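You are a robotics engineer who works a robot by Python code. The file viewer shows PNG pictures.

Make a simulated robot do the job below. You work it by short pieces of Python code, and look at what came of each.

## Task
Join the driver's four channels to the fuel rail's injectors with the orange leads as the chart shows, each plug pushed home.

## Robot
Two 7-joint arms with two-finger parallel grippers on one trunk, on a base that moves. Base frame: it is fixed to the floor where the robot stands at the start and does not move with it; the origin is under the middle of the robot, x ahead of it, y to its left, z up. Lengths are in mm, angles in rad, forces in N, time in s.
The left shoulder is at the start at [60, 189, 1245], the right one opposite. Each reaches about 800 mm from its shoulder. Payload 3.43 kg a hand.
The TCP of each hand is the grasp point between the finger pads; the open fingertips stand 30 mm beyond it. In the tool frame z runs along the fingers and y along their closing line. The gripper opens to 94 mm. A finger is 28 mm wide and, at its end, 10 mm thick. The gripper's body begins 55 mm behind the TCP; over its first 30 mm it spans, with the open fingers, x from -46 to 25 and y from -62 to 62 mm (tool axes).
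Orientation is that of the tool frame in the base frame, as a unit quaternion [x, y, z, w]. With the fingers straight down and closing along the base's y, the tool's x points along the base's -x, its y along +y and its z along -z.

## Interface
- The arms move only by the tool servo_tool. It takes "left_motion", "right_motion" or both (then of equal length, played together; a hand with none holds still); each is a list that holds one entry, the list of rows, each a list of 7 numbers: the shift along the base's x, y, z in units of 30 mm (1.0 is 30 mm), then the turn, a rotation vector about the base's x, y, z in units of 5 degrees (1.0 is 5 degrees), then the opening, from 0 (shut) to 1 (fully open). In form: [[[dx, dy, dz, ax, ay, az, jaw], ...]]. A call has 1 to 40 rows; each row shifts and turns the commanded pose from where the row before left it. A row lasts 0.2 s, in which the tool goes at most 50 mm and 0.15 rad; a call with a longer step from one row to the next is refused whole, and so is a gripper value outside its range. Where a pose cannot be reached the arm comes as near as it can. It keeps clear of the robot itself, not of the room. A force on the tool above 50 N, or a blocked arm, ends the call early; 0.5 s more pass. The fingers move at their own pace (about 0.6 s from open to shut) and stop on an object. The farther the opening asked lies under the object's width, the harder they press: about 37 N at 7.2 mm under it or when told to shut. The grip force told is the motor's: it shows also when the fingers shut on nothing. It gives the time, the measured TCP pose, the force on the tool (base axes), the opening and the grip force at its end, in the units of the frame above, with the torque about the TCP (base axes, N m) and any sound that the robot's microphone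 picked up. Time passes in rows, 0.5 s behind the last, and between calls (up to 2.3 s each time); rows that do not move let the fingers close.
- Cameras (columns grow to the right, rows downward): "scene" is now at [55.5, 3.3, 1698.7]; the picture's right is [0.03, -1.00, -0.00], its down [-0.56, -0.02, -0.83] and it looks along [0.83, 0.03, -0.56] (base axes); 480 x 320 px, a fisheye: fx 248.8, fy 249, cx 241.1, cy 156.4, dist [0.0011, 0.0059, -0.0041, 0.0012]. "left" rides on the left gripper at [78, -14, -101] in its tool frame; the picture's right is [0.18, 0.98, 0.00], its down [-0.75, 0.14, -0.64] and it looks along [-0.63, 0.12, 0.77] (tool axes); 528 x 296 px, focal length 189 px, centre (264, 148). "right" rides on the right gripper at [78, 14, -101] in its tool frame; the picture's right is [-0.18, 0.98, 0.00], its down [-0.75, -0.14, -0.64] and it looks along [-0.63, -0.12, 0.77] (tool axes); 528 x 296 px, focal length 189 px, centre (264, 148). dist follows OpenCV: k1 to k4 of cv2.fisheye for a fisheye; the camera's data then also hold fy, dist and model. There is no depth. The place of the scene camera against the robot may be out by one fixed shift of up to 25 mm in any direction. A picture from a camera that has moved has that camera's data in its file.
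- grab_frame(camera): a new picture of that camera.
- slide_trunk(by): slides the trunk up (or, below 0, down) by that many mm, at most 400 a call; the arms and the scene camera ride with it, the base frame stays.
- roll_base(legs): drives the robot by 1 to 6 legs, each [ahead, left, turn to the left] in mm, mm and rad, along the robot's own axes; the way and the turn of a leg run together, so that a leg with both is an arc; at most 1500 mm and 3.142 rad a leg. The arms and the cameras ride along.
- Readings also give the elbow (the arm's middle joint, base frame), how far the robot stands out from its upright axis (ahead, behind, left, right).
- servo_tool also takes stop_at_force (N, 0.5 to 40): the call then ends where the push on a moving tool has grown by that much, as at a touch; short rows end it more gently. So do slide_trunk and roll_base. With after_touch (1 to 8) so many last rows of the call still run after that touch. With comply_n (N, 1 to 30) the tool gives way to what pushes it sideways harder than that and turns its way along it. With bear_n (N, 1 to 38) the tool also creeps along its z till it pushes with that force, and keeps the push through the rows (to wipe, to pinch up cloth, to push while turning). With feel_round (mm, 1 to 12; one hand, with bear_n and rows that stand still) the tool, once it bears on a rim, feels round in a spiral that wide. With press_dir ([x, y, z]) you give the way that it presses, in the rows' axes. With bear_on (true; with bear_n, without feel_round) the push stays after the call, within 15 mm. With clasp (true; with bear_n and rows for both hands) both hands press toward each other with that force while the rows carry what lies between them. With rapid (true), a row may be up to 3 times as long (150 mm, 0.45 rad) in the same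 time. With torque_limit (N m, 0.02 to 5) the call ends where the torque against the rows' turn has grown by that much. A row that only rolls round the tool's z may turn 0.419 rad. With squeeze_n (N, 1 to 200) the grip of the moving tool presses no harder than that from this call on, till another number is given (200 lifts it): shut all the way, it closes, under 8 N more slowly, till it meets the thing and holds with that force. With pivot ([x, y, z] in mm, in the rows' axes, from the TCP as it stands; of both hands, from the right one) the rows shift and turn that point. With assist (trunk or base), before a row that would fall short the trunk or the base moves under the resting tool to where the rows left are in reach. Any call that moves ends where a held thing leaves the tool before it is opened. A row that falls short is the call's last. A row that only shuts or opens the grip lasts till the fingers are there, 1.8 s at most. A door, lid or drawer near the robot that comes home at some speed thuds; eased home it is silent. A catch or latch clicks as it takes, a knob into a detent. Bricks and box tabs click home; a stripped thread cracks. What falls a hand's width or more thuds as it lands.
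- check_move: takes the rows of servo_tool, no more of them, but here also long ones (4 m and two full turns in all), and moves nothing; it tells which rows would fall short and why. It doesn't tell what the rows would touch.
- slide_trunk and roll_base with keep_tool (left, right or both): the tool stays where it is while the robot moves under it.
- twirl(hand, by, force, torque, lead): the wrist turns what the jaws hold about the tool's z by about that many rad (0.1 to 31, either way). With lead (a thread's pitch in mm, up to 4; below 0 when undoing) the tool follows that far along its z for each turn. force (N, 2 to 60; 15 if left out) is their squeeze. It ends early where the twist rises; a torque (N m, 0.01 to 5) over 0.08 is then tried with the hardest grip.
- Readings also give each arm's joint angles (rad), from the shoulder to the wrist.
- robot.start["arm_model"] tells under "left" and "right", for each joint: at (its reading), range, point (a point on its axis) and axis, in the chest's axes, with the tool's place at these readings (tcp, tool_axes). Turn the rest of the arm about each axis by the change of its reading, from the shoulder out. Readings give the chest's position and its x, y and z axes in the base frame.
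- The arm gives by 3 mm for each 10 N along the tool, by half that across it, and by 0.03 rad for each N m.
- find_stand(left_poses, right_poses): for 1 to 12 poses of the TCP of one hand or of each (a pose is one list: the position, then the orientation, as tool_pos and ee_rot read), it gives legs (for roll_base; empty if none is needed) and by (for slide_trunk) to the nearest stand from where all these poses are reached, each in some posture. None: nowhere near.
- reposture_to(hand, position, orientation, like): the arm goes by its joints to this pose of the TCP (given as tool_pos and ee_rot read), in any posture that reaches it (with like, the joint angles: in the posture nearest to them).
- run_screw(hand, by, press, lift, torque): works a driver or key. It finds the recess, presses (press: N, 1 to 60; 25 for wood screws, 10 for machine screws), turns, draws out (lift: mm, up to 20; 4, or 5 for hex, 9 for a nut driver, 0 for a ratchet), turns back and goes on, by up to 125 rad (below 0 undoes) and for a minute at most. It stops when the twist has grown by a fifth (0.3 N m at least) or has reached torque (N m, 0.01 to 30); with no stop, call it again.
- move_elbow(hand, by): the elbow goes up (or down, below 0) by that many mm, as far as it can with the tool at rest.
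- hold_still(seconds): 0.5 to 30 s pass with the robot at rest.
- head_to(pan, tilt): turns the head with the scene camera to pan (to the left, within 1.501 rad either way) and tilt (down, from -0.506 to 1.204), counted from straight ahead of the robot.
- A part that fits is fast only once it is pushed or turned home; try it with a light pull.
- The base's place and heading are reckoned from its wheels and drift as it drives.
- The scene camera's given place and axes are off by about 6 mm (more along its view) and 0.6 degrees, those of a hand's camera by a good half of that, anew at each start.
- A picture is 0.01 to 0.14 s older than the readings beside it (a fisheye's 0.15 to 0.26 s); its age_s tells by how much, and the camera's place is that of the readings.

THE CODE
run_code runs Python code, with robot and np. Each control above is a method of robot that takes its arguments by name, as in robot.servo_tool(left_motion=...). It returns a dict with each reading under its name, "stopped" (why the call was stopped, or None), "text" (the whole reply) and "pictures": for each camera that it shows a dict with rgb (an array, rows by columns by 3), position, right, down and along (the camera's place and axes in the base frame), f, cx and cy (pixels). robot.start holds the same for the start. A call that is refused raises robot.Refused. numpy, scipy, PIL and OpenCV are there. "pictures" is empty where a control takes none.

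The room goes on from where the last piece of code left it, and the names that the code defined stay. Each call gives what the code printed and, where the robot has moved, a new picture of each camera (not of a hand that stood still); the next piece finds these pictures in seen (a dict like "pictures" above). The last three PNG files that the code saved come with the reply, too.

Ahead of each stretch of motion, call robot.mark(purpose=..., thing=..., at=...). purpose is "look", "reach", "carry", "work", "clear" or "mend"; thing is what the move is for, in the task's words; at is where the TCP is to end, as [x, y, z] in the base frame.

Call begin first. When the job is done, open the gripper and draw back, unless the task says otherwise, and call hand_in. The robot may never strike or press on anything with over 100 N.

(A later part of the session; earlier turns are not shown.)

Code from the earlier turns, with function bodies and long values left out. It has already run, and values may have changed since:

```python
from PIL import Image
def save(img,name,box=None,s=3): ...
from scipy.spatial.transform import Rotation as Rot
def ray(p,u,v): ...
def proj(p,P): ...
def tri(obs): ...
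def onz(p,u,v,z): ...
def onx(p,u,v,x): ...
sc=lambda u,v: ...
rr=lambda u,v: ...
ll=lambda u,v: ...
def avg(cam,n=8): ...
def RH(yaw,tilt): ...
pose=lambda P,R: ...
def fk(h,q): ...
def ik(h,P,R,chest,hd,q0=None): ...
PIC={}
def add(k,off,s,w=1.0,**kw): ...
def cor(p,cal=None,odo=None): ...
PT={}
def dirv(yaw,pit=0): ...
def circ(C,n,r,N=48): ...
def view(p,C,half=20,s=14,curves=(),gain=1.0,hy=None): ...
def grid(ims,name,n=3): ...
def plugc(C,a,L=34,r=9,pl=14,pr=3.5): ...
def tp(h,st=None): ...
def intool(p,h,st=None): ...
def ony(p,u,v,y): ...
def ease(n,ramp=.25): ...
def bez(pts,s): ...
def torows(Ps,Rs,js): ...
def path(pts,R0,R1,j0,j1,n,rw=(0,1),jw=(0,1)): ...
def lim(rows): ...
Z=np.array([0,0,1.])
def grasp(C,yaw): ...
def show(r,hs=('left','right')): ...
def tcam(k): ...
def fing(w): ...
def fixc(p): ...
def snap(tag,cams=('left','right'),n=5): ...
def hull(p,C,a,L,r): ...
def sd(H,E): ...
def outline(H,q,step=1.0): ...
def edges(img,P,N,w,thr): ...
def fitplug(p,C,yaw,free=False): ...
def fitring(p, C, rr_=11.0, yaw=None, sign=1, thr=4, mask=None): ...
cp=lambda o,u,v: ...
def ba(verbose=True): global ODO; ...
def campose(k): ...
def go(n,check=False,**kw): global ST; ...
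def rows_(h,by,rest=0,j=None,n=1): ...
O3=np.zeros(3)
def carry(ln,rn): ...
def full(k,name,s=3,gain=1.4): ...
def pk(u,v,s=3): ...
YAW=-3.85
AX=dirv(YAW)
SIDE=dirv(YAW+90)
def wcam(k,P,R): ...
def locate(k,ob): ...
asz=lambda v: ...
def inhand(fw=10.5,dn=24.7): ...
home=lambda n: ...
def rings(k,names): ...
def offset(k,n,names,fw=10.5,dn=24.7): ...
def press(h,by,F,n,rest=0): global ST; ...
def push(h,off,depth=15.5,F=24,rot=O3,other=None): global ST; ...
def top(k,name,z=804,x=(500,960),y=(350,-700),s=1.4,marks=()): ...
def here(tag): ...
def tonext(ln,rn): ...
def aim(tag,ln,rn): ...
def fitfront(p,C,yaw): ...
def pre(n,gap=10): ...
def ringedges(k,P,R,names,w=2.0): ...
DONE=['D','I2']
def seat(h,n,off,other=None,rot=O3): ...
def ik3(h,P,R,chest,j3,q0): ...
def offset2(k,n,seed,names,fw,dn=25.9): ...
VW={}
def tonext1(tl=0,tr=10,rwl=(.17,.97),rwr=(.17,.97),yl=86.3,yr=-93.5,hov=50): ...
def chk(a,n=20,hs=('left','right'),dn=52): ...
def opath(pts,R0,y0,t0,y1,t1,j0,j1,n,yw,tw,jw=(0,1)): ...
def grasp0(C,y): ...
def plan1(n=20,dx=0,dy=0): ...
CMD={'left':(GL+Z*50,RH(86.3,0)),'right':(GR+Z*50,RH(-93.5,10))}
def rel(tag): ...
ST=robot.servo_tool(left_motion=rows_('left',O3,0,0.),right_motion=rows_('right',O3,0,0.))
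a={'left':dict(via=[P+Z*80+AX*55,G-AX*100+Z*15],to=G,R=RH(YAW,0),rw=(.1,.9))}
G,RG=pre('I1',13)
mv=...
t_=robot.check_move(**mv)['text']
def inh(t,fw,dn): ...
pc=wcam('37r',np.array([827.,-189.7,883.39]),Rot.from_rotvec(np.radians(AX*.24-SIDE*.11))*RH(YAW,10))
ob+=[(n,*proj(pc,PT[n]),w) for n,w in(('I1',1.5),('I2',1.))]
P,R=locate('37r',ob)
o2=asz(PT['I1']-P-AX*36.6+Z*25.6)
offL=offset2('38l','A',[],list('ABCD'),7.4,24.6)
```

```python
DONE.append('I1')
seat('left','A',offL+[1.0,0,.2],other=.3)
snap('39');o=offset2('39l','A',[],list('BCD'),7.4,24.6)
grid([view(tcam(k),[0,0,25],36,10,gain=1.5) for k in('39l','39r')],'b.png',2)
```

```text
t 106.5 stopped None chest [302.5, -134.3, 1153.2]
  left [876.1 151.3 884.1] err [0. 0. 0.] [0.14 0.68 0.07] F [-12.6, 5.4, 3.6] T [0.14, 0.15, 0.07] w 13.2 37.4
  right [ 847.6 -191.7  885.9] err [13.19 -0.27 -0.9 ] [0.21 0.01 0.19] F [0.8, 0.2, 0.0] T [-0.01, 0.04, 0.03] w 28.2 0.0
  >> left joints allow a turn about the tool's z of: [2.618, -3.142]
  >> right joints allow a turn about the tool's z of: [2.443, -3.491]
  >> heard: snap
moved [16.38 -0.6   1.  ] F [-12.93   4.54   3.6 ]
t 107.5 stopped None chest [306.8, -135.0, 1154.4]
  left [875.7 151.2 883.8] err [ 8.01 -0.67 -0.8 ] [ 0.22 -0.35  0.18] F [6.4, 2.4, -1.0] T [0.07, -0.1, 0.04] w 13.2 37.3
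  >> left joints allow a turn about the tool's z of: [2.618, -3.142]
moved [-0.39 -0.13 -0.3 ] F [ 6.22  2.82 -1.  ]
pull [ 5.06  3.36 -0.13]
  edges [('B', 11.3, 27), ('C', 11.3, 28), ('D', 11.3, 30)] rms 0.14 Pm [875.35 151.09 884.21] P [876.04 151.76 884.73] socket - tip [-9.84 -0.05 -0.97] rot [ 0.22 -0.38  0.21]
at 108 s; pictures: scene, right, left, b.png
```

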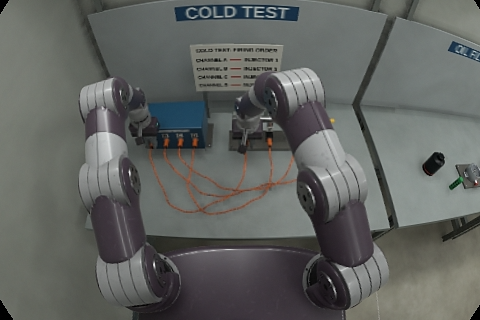

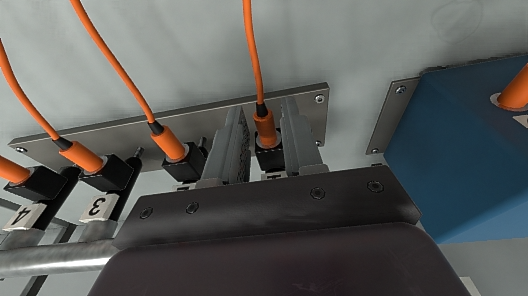

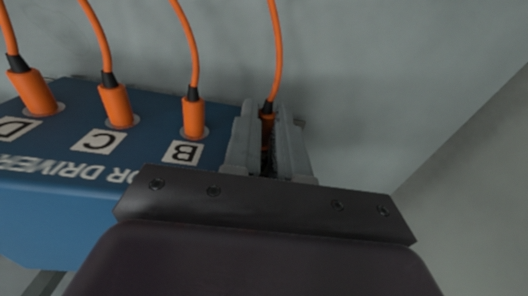

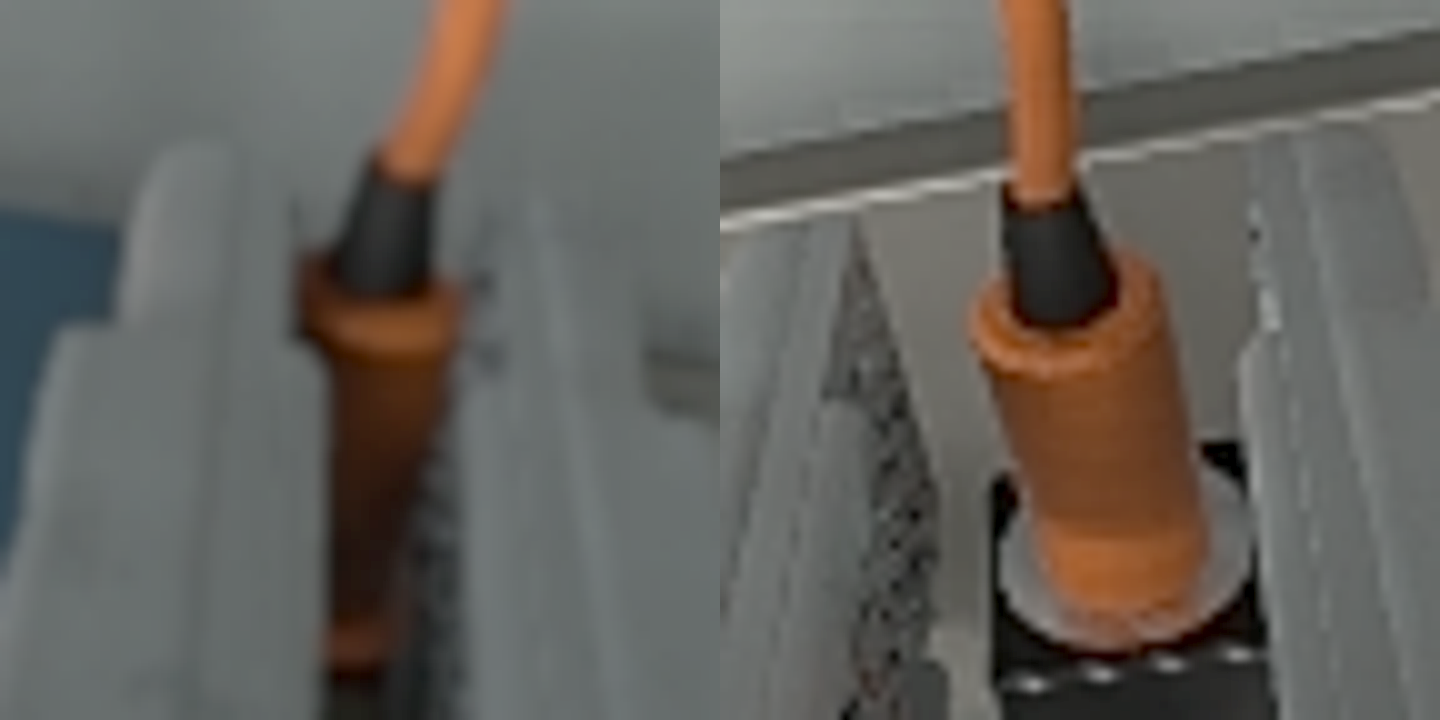

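```python
DONE.append('A')
robot.mark(purpose="clear",thing="plugs in channel A and injector 1",at=[730.,200.,1010.])
ST=robot.servo_tool(left_motion=rows_('left',O3,0,.3));show(ST)
snap('40');here('40')
grid([view(tcam(k),[160,135],160,5,gain=1.4,hy=70) for k in('40l','40r')],'a.png',1)
a={}
for h,to in(('left',[730.,200,1010]),('right',[700.,-250,1010])):
    P=CMD[h][0];a[h]=dict(via=[P+Z*50-AX*10,P+Z*100-AX*60],to=np.array(to),jaw=1.,jw=(.25,.95))
go(8,check=True,**a);go(8,**a)
snap('41',('left','right','scene'))
grid([view(tcam(k),[264,110],264,3,gain=1.3,hy=110) for k in('41l','41r')],'b.png',1)
Image.fromarray(view(PIC['41s'],[240,140],130,6,hy=100,gain=1.3)).save('c.png')
```

```text
t 109.0 stopped None chest [306.1, -134.2, 1154.3]
  left [876.3 150.9 885.7] err [ 8.61 -0.97  1.1 ] [ 0.11 -0.23  0.18] F [0.1, 0.5, 0.3] T [0.0, -0.01, 0.0] w 28.5 0.1
  right [ 847.1 -193.4  885.4] err [12.69 -1.97 -1.4 ] [0.22 0.12 0.07] F [0.8, 0.0, -0.4] T [-0.01, -0.02, -0.01] w 28.2 0.0
  >> left joints allow a turn about the tool's z of: [2.618, -3.142]
[(np.float64(37.6), np.float64(0.0)), (np.float64(40.0), np.float64(0.0))] every row is in reach
t 111.7 stopped None chest [304.3, -134.5, 1162.7]
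  left [ 727.4  199.4 1012.6] err [-2.6 -0.6  2.6] [-0.02  0.63  0.03] F [0.2, -0.3, -0.1] T [-0.02, 0.02, 0.02] w 93.5 0.1
  right [ 695.6 -249.2 1013.3] err [-4.4  0.8  3.3] [ 0.01 -0.25  0.08] F [-0.9, -0.1, -0.4] T [0.02, 0.02, -0.04] w 93.6 0.0
  >> left joints allow a turn about the tool's z of: [2.443, -3.491]
  >> right joints allow a turn about the tool's z of: [2.443, -3.491]
at 112 s; pictures: scene, right, left, a.png, b.png, c.png
```

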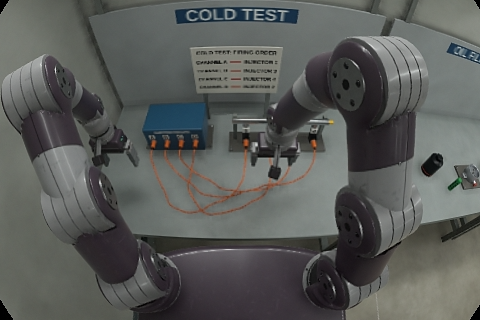

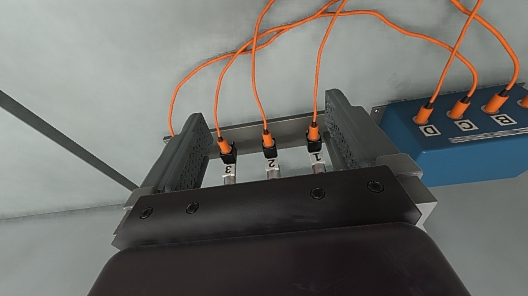

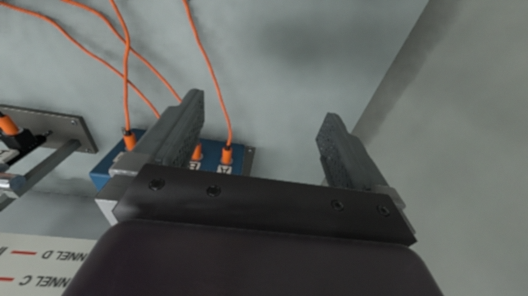

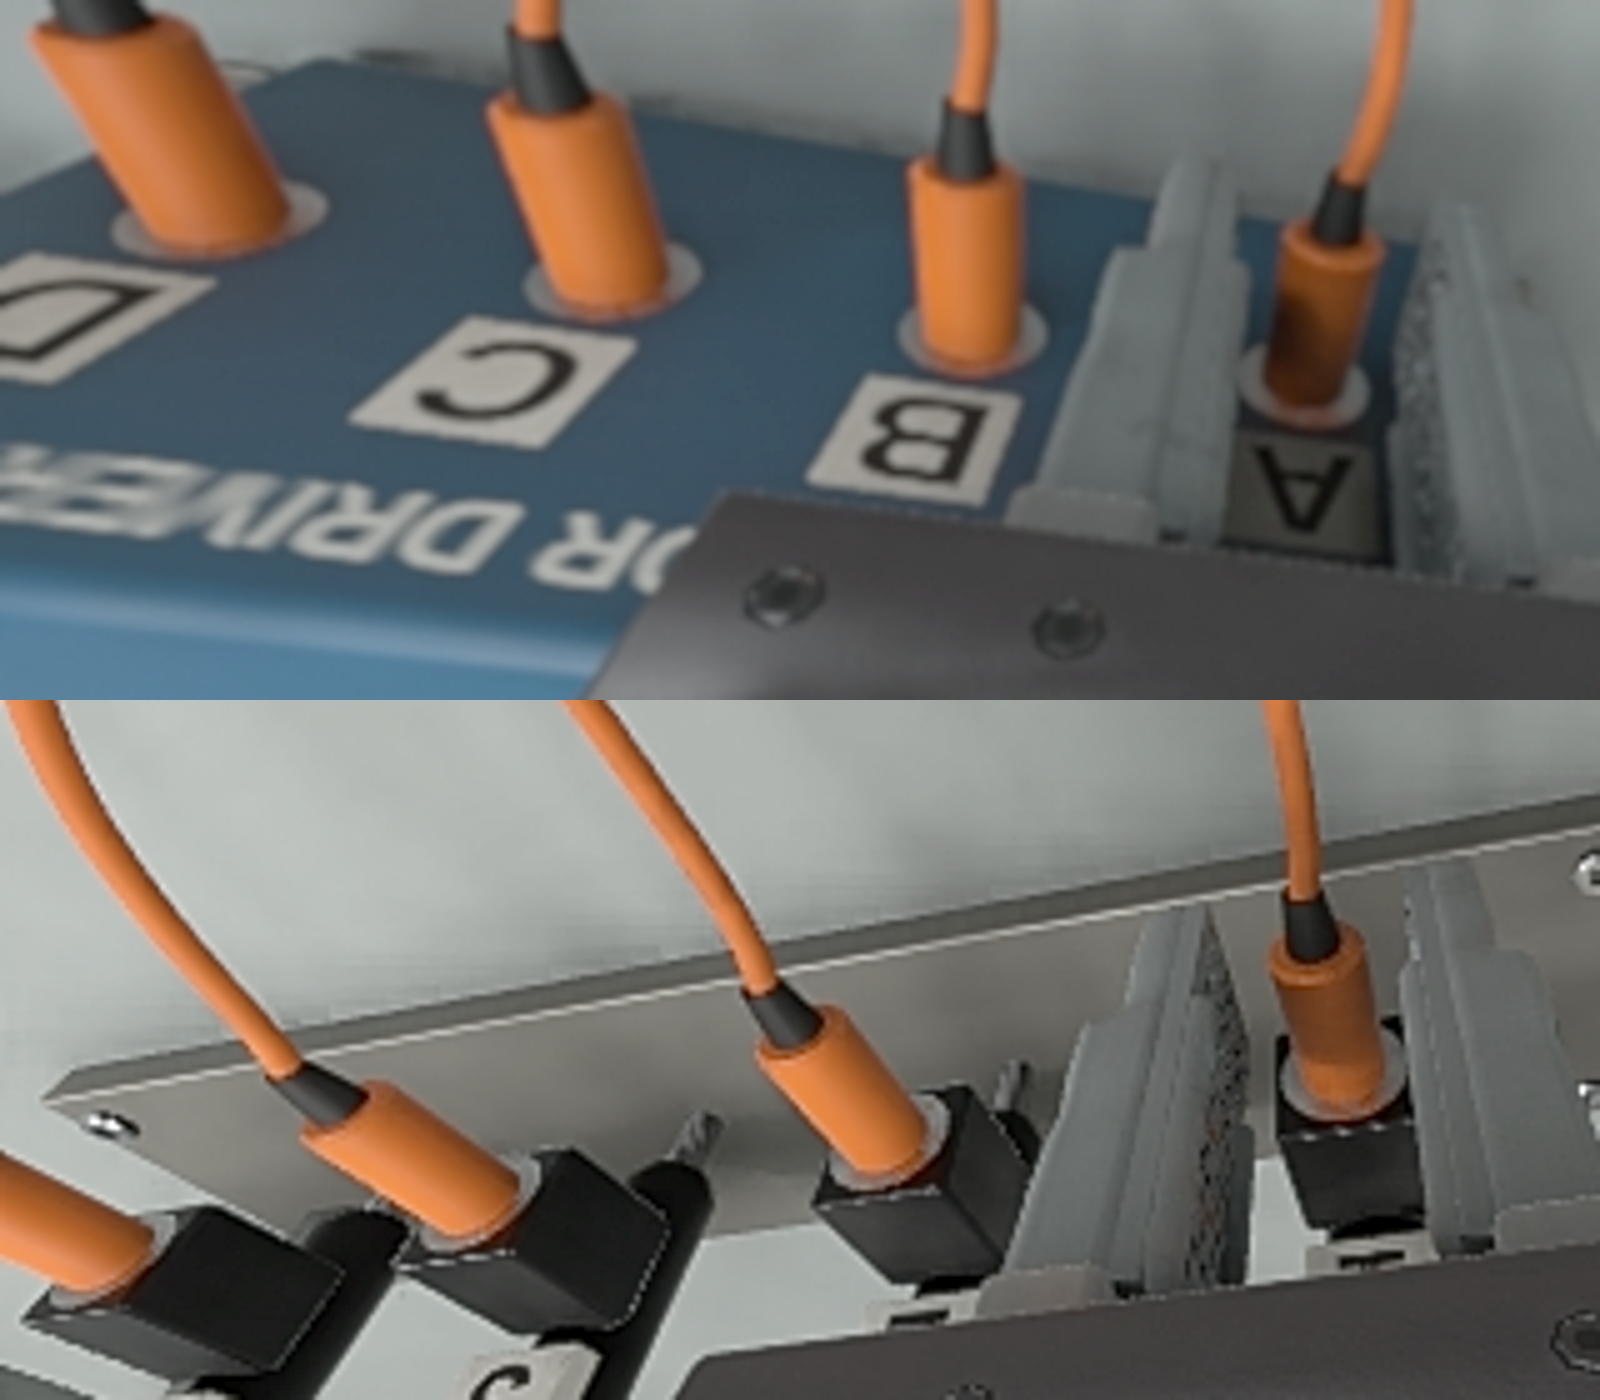

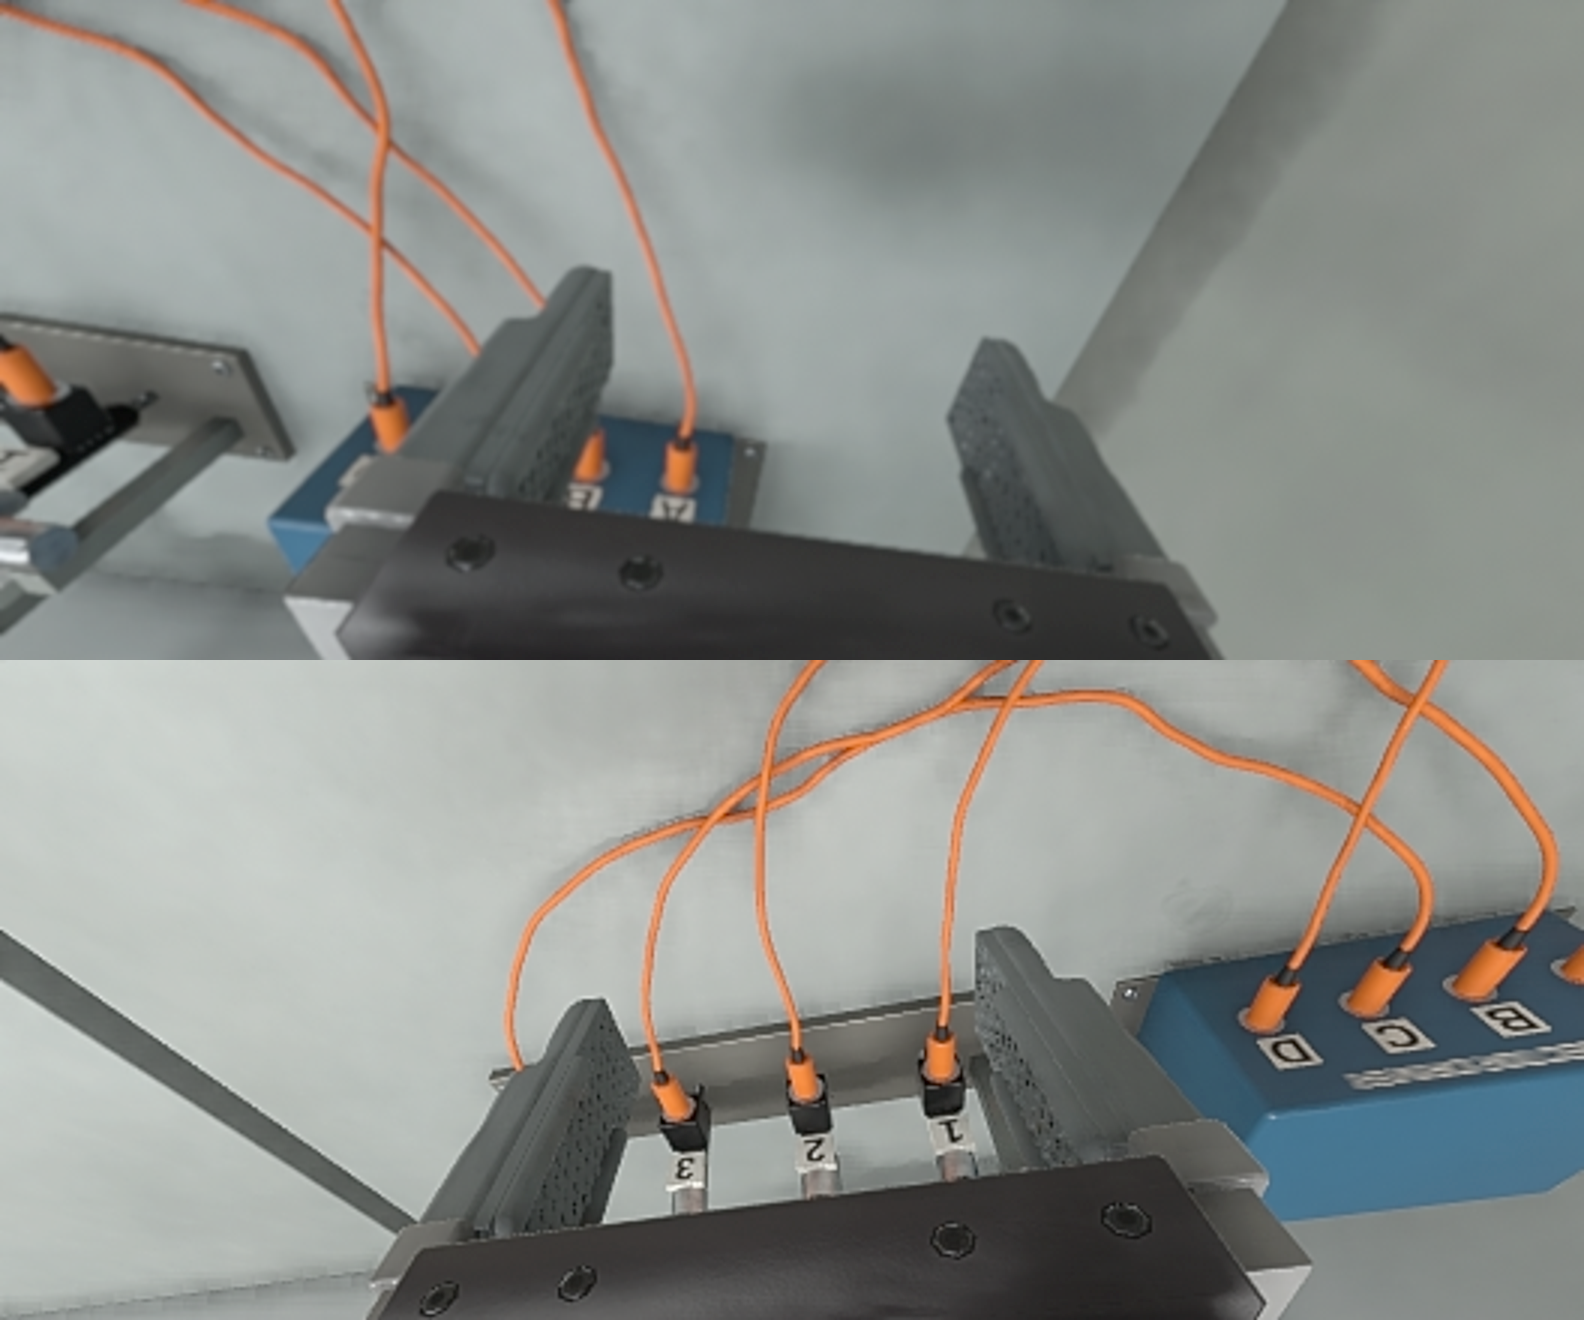

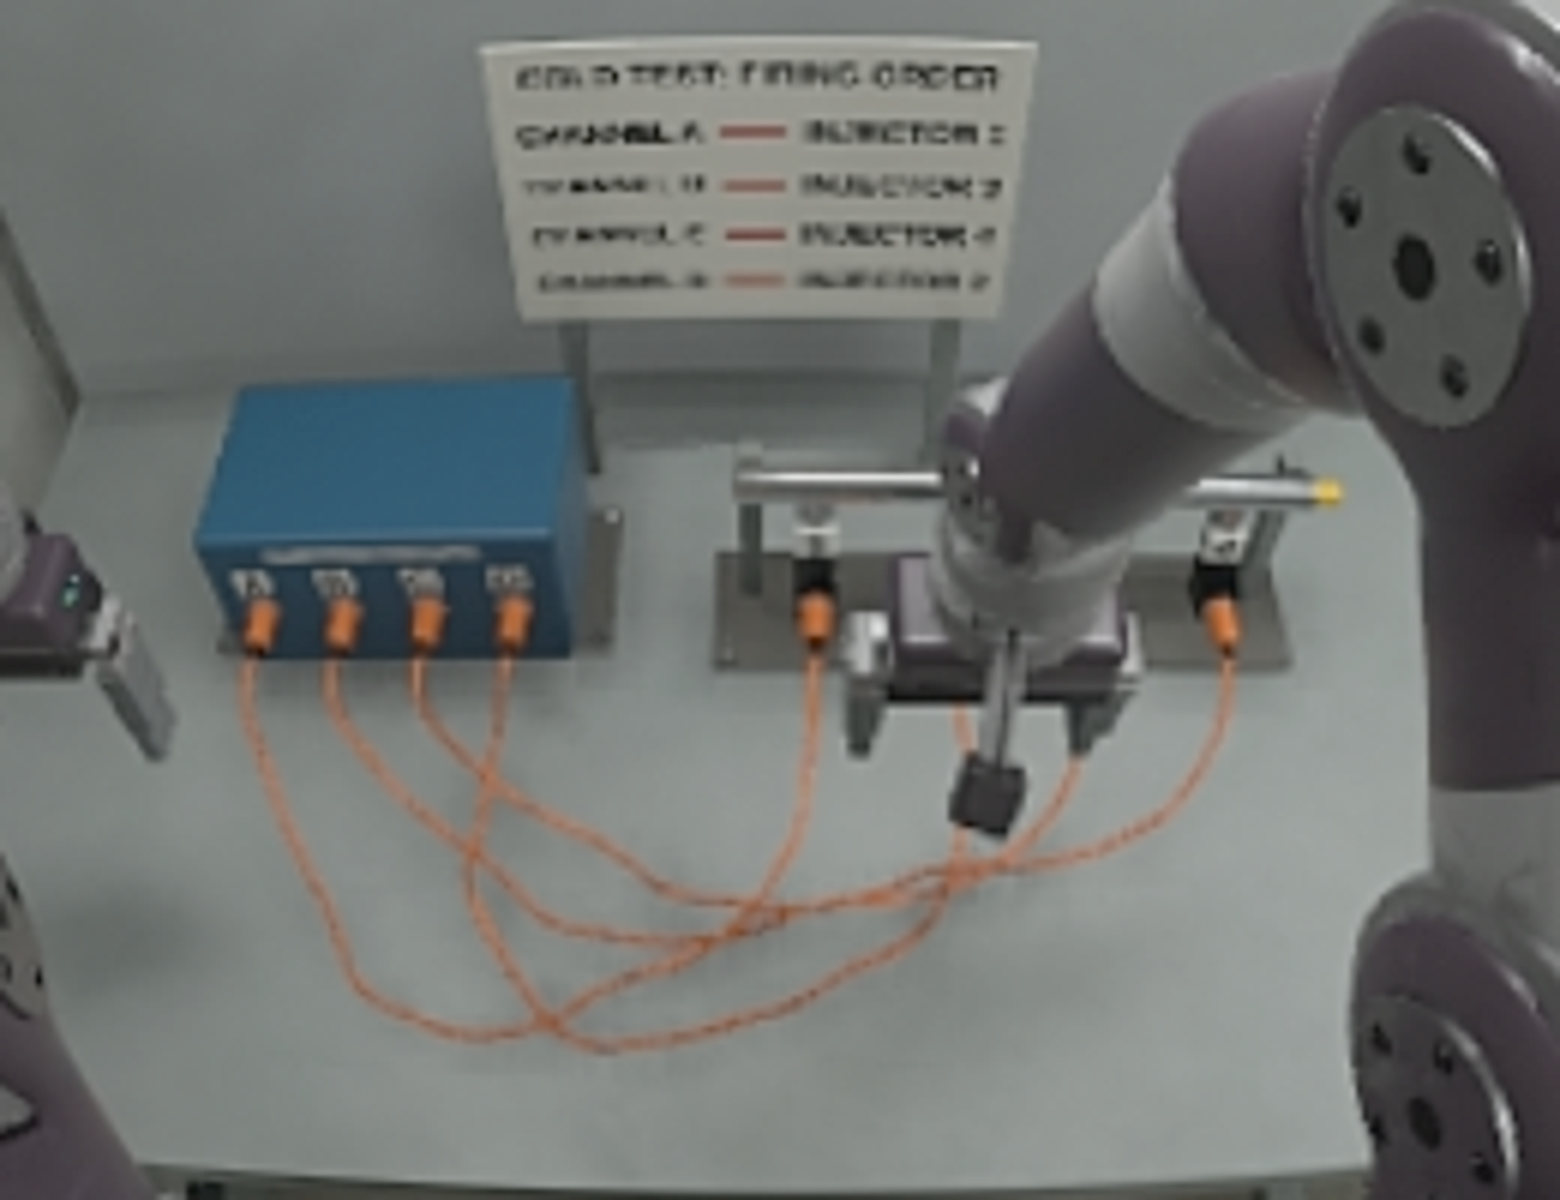

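Request:
hand_in()

```text
Handed in.
```

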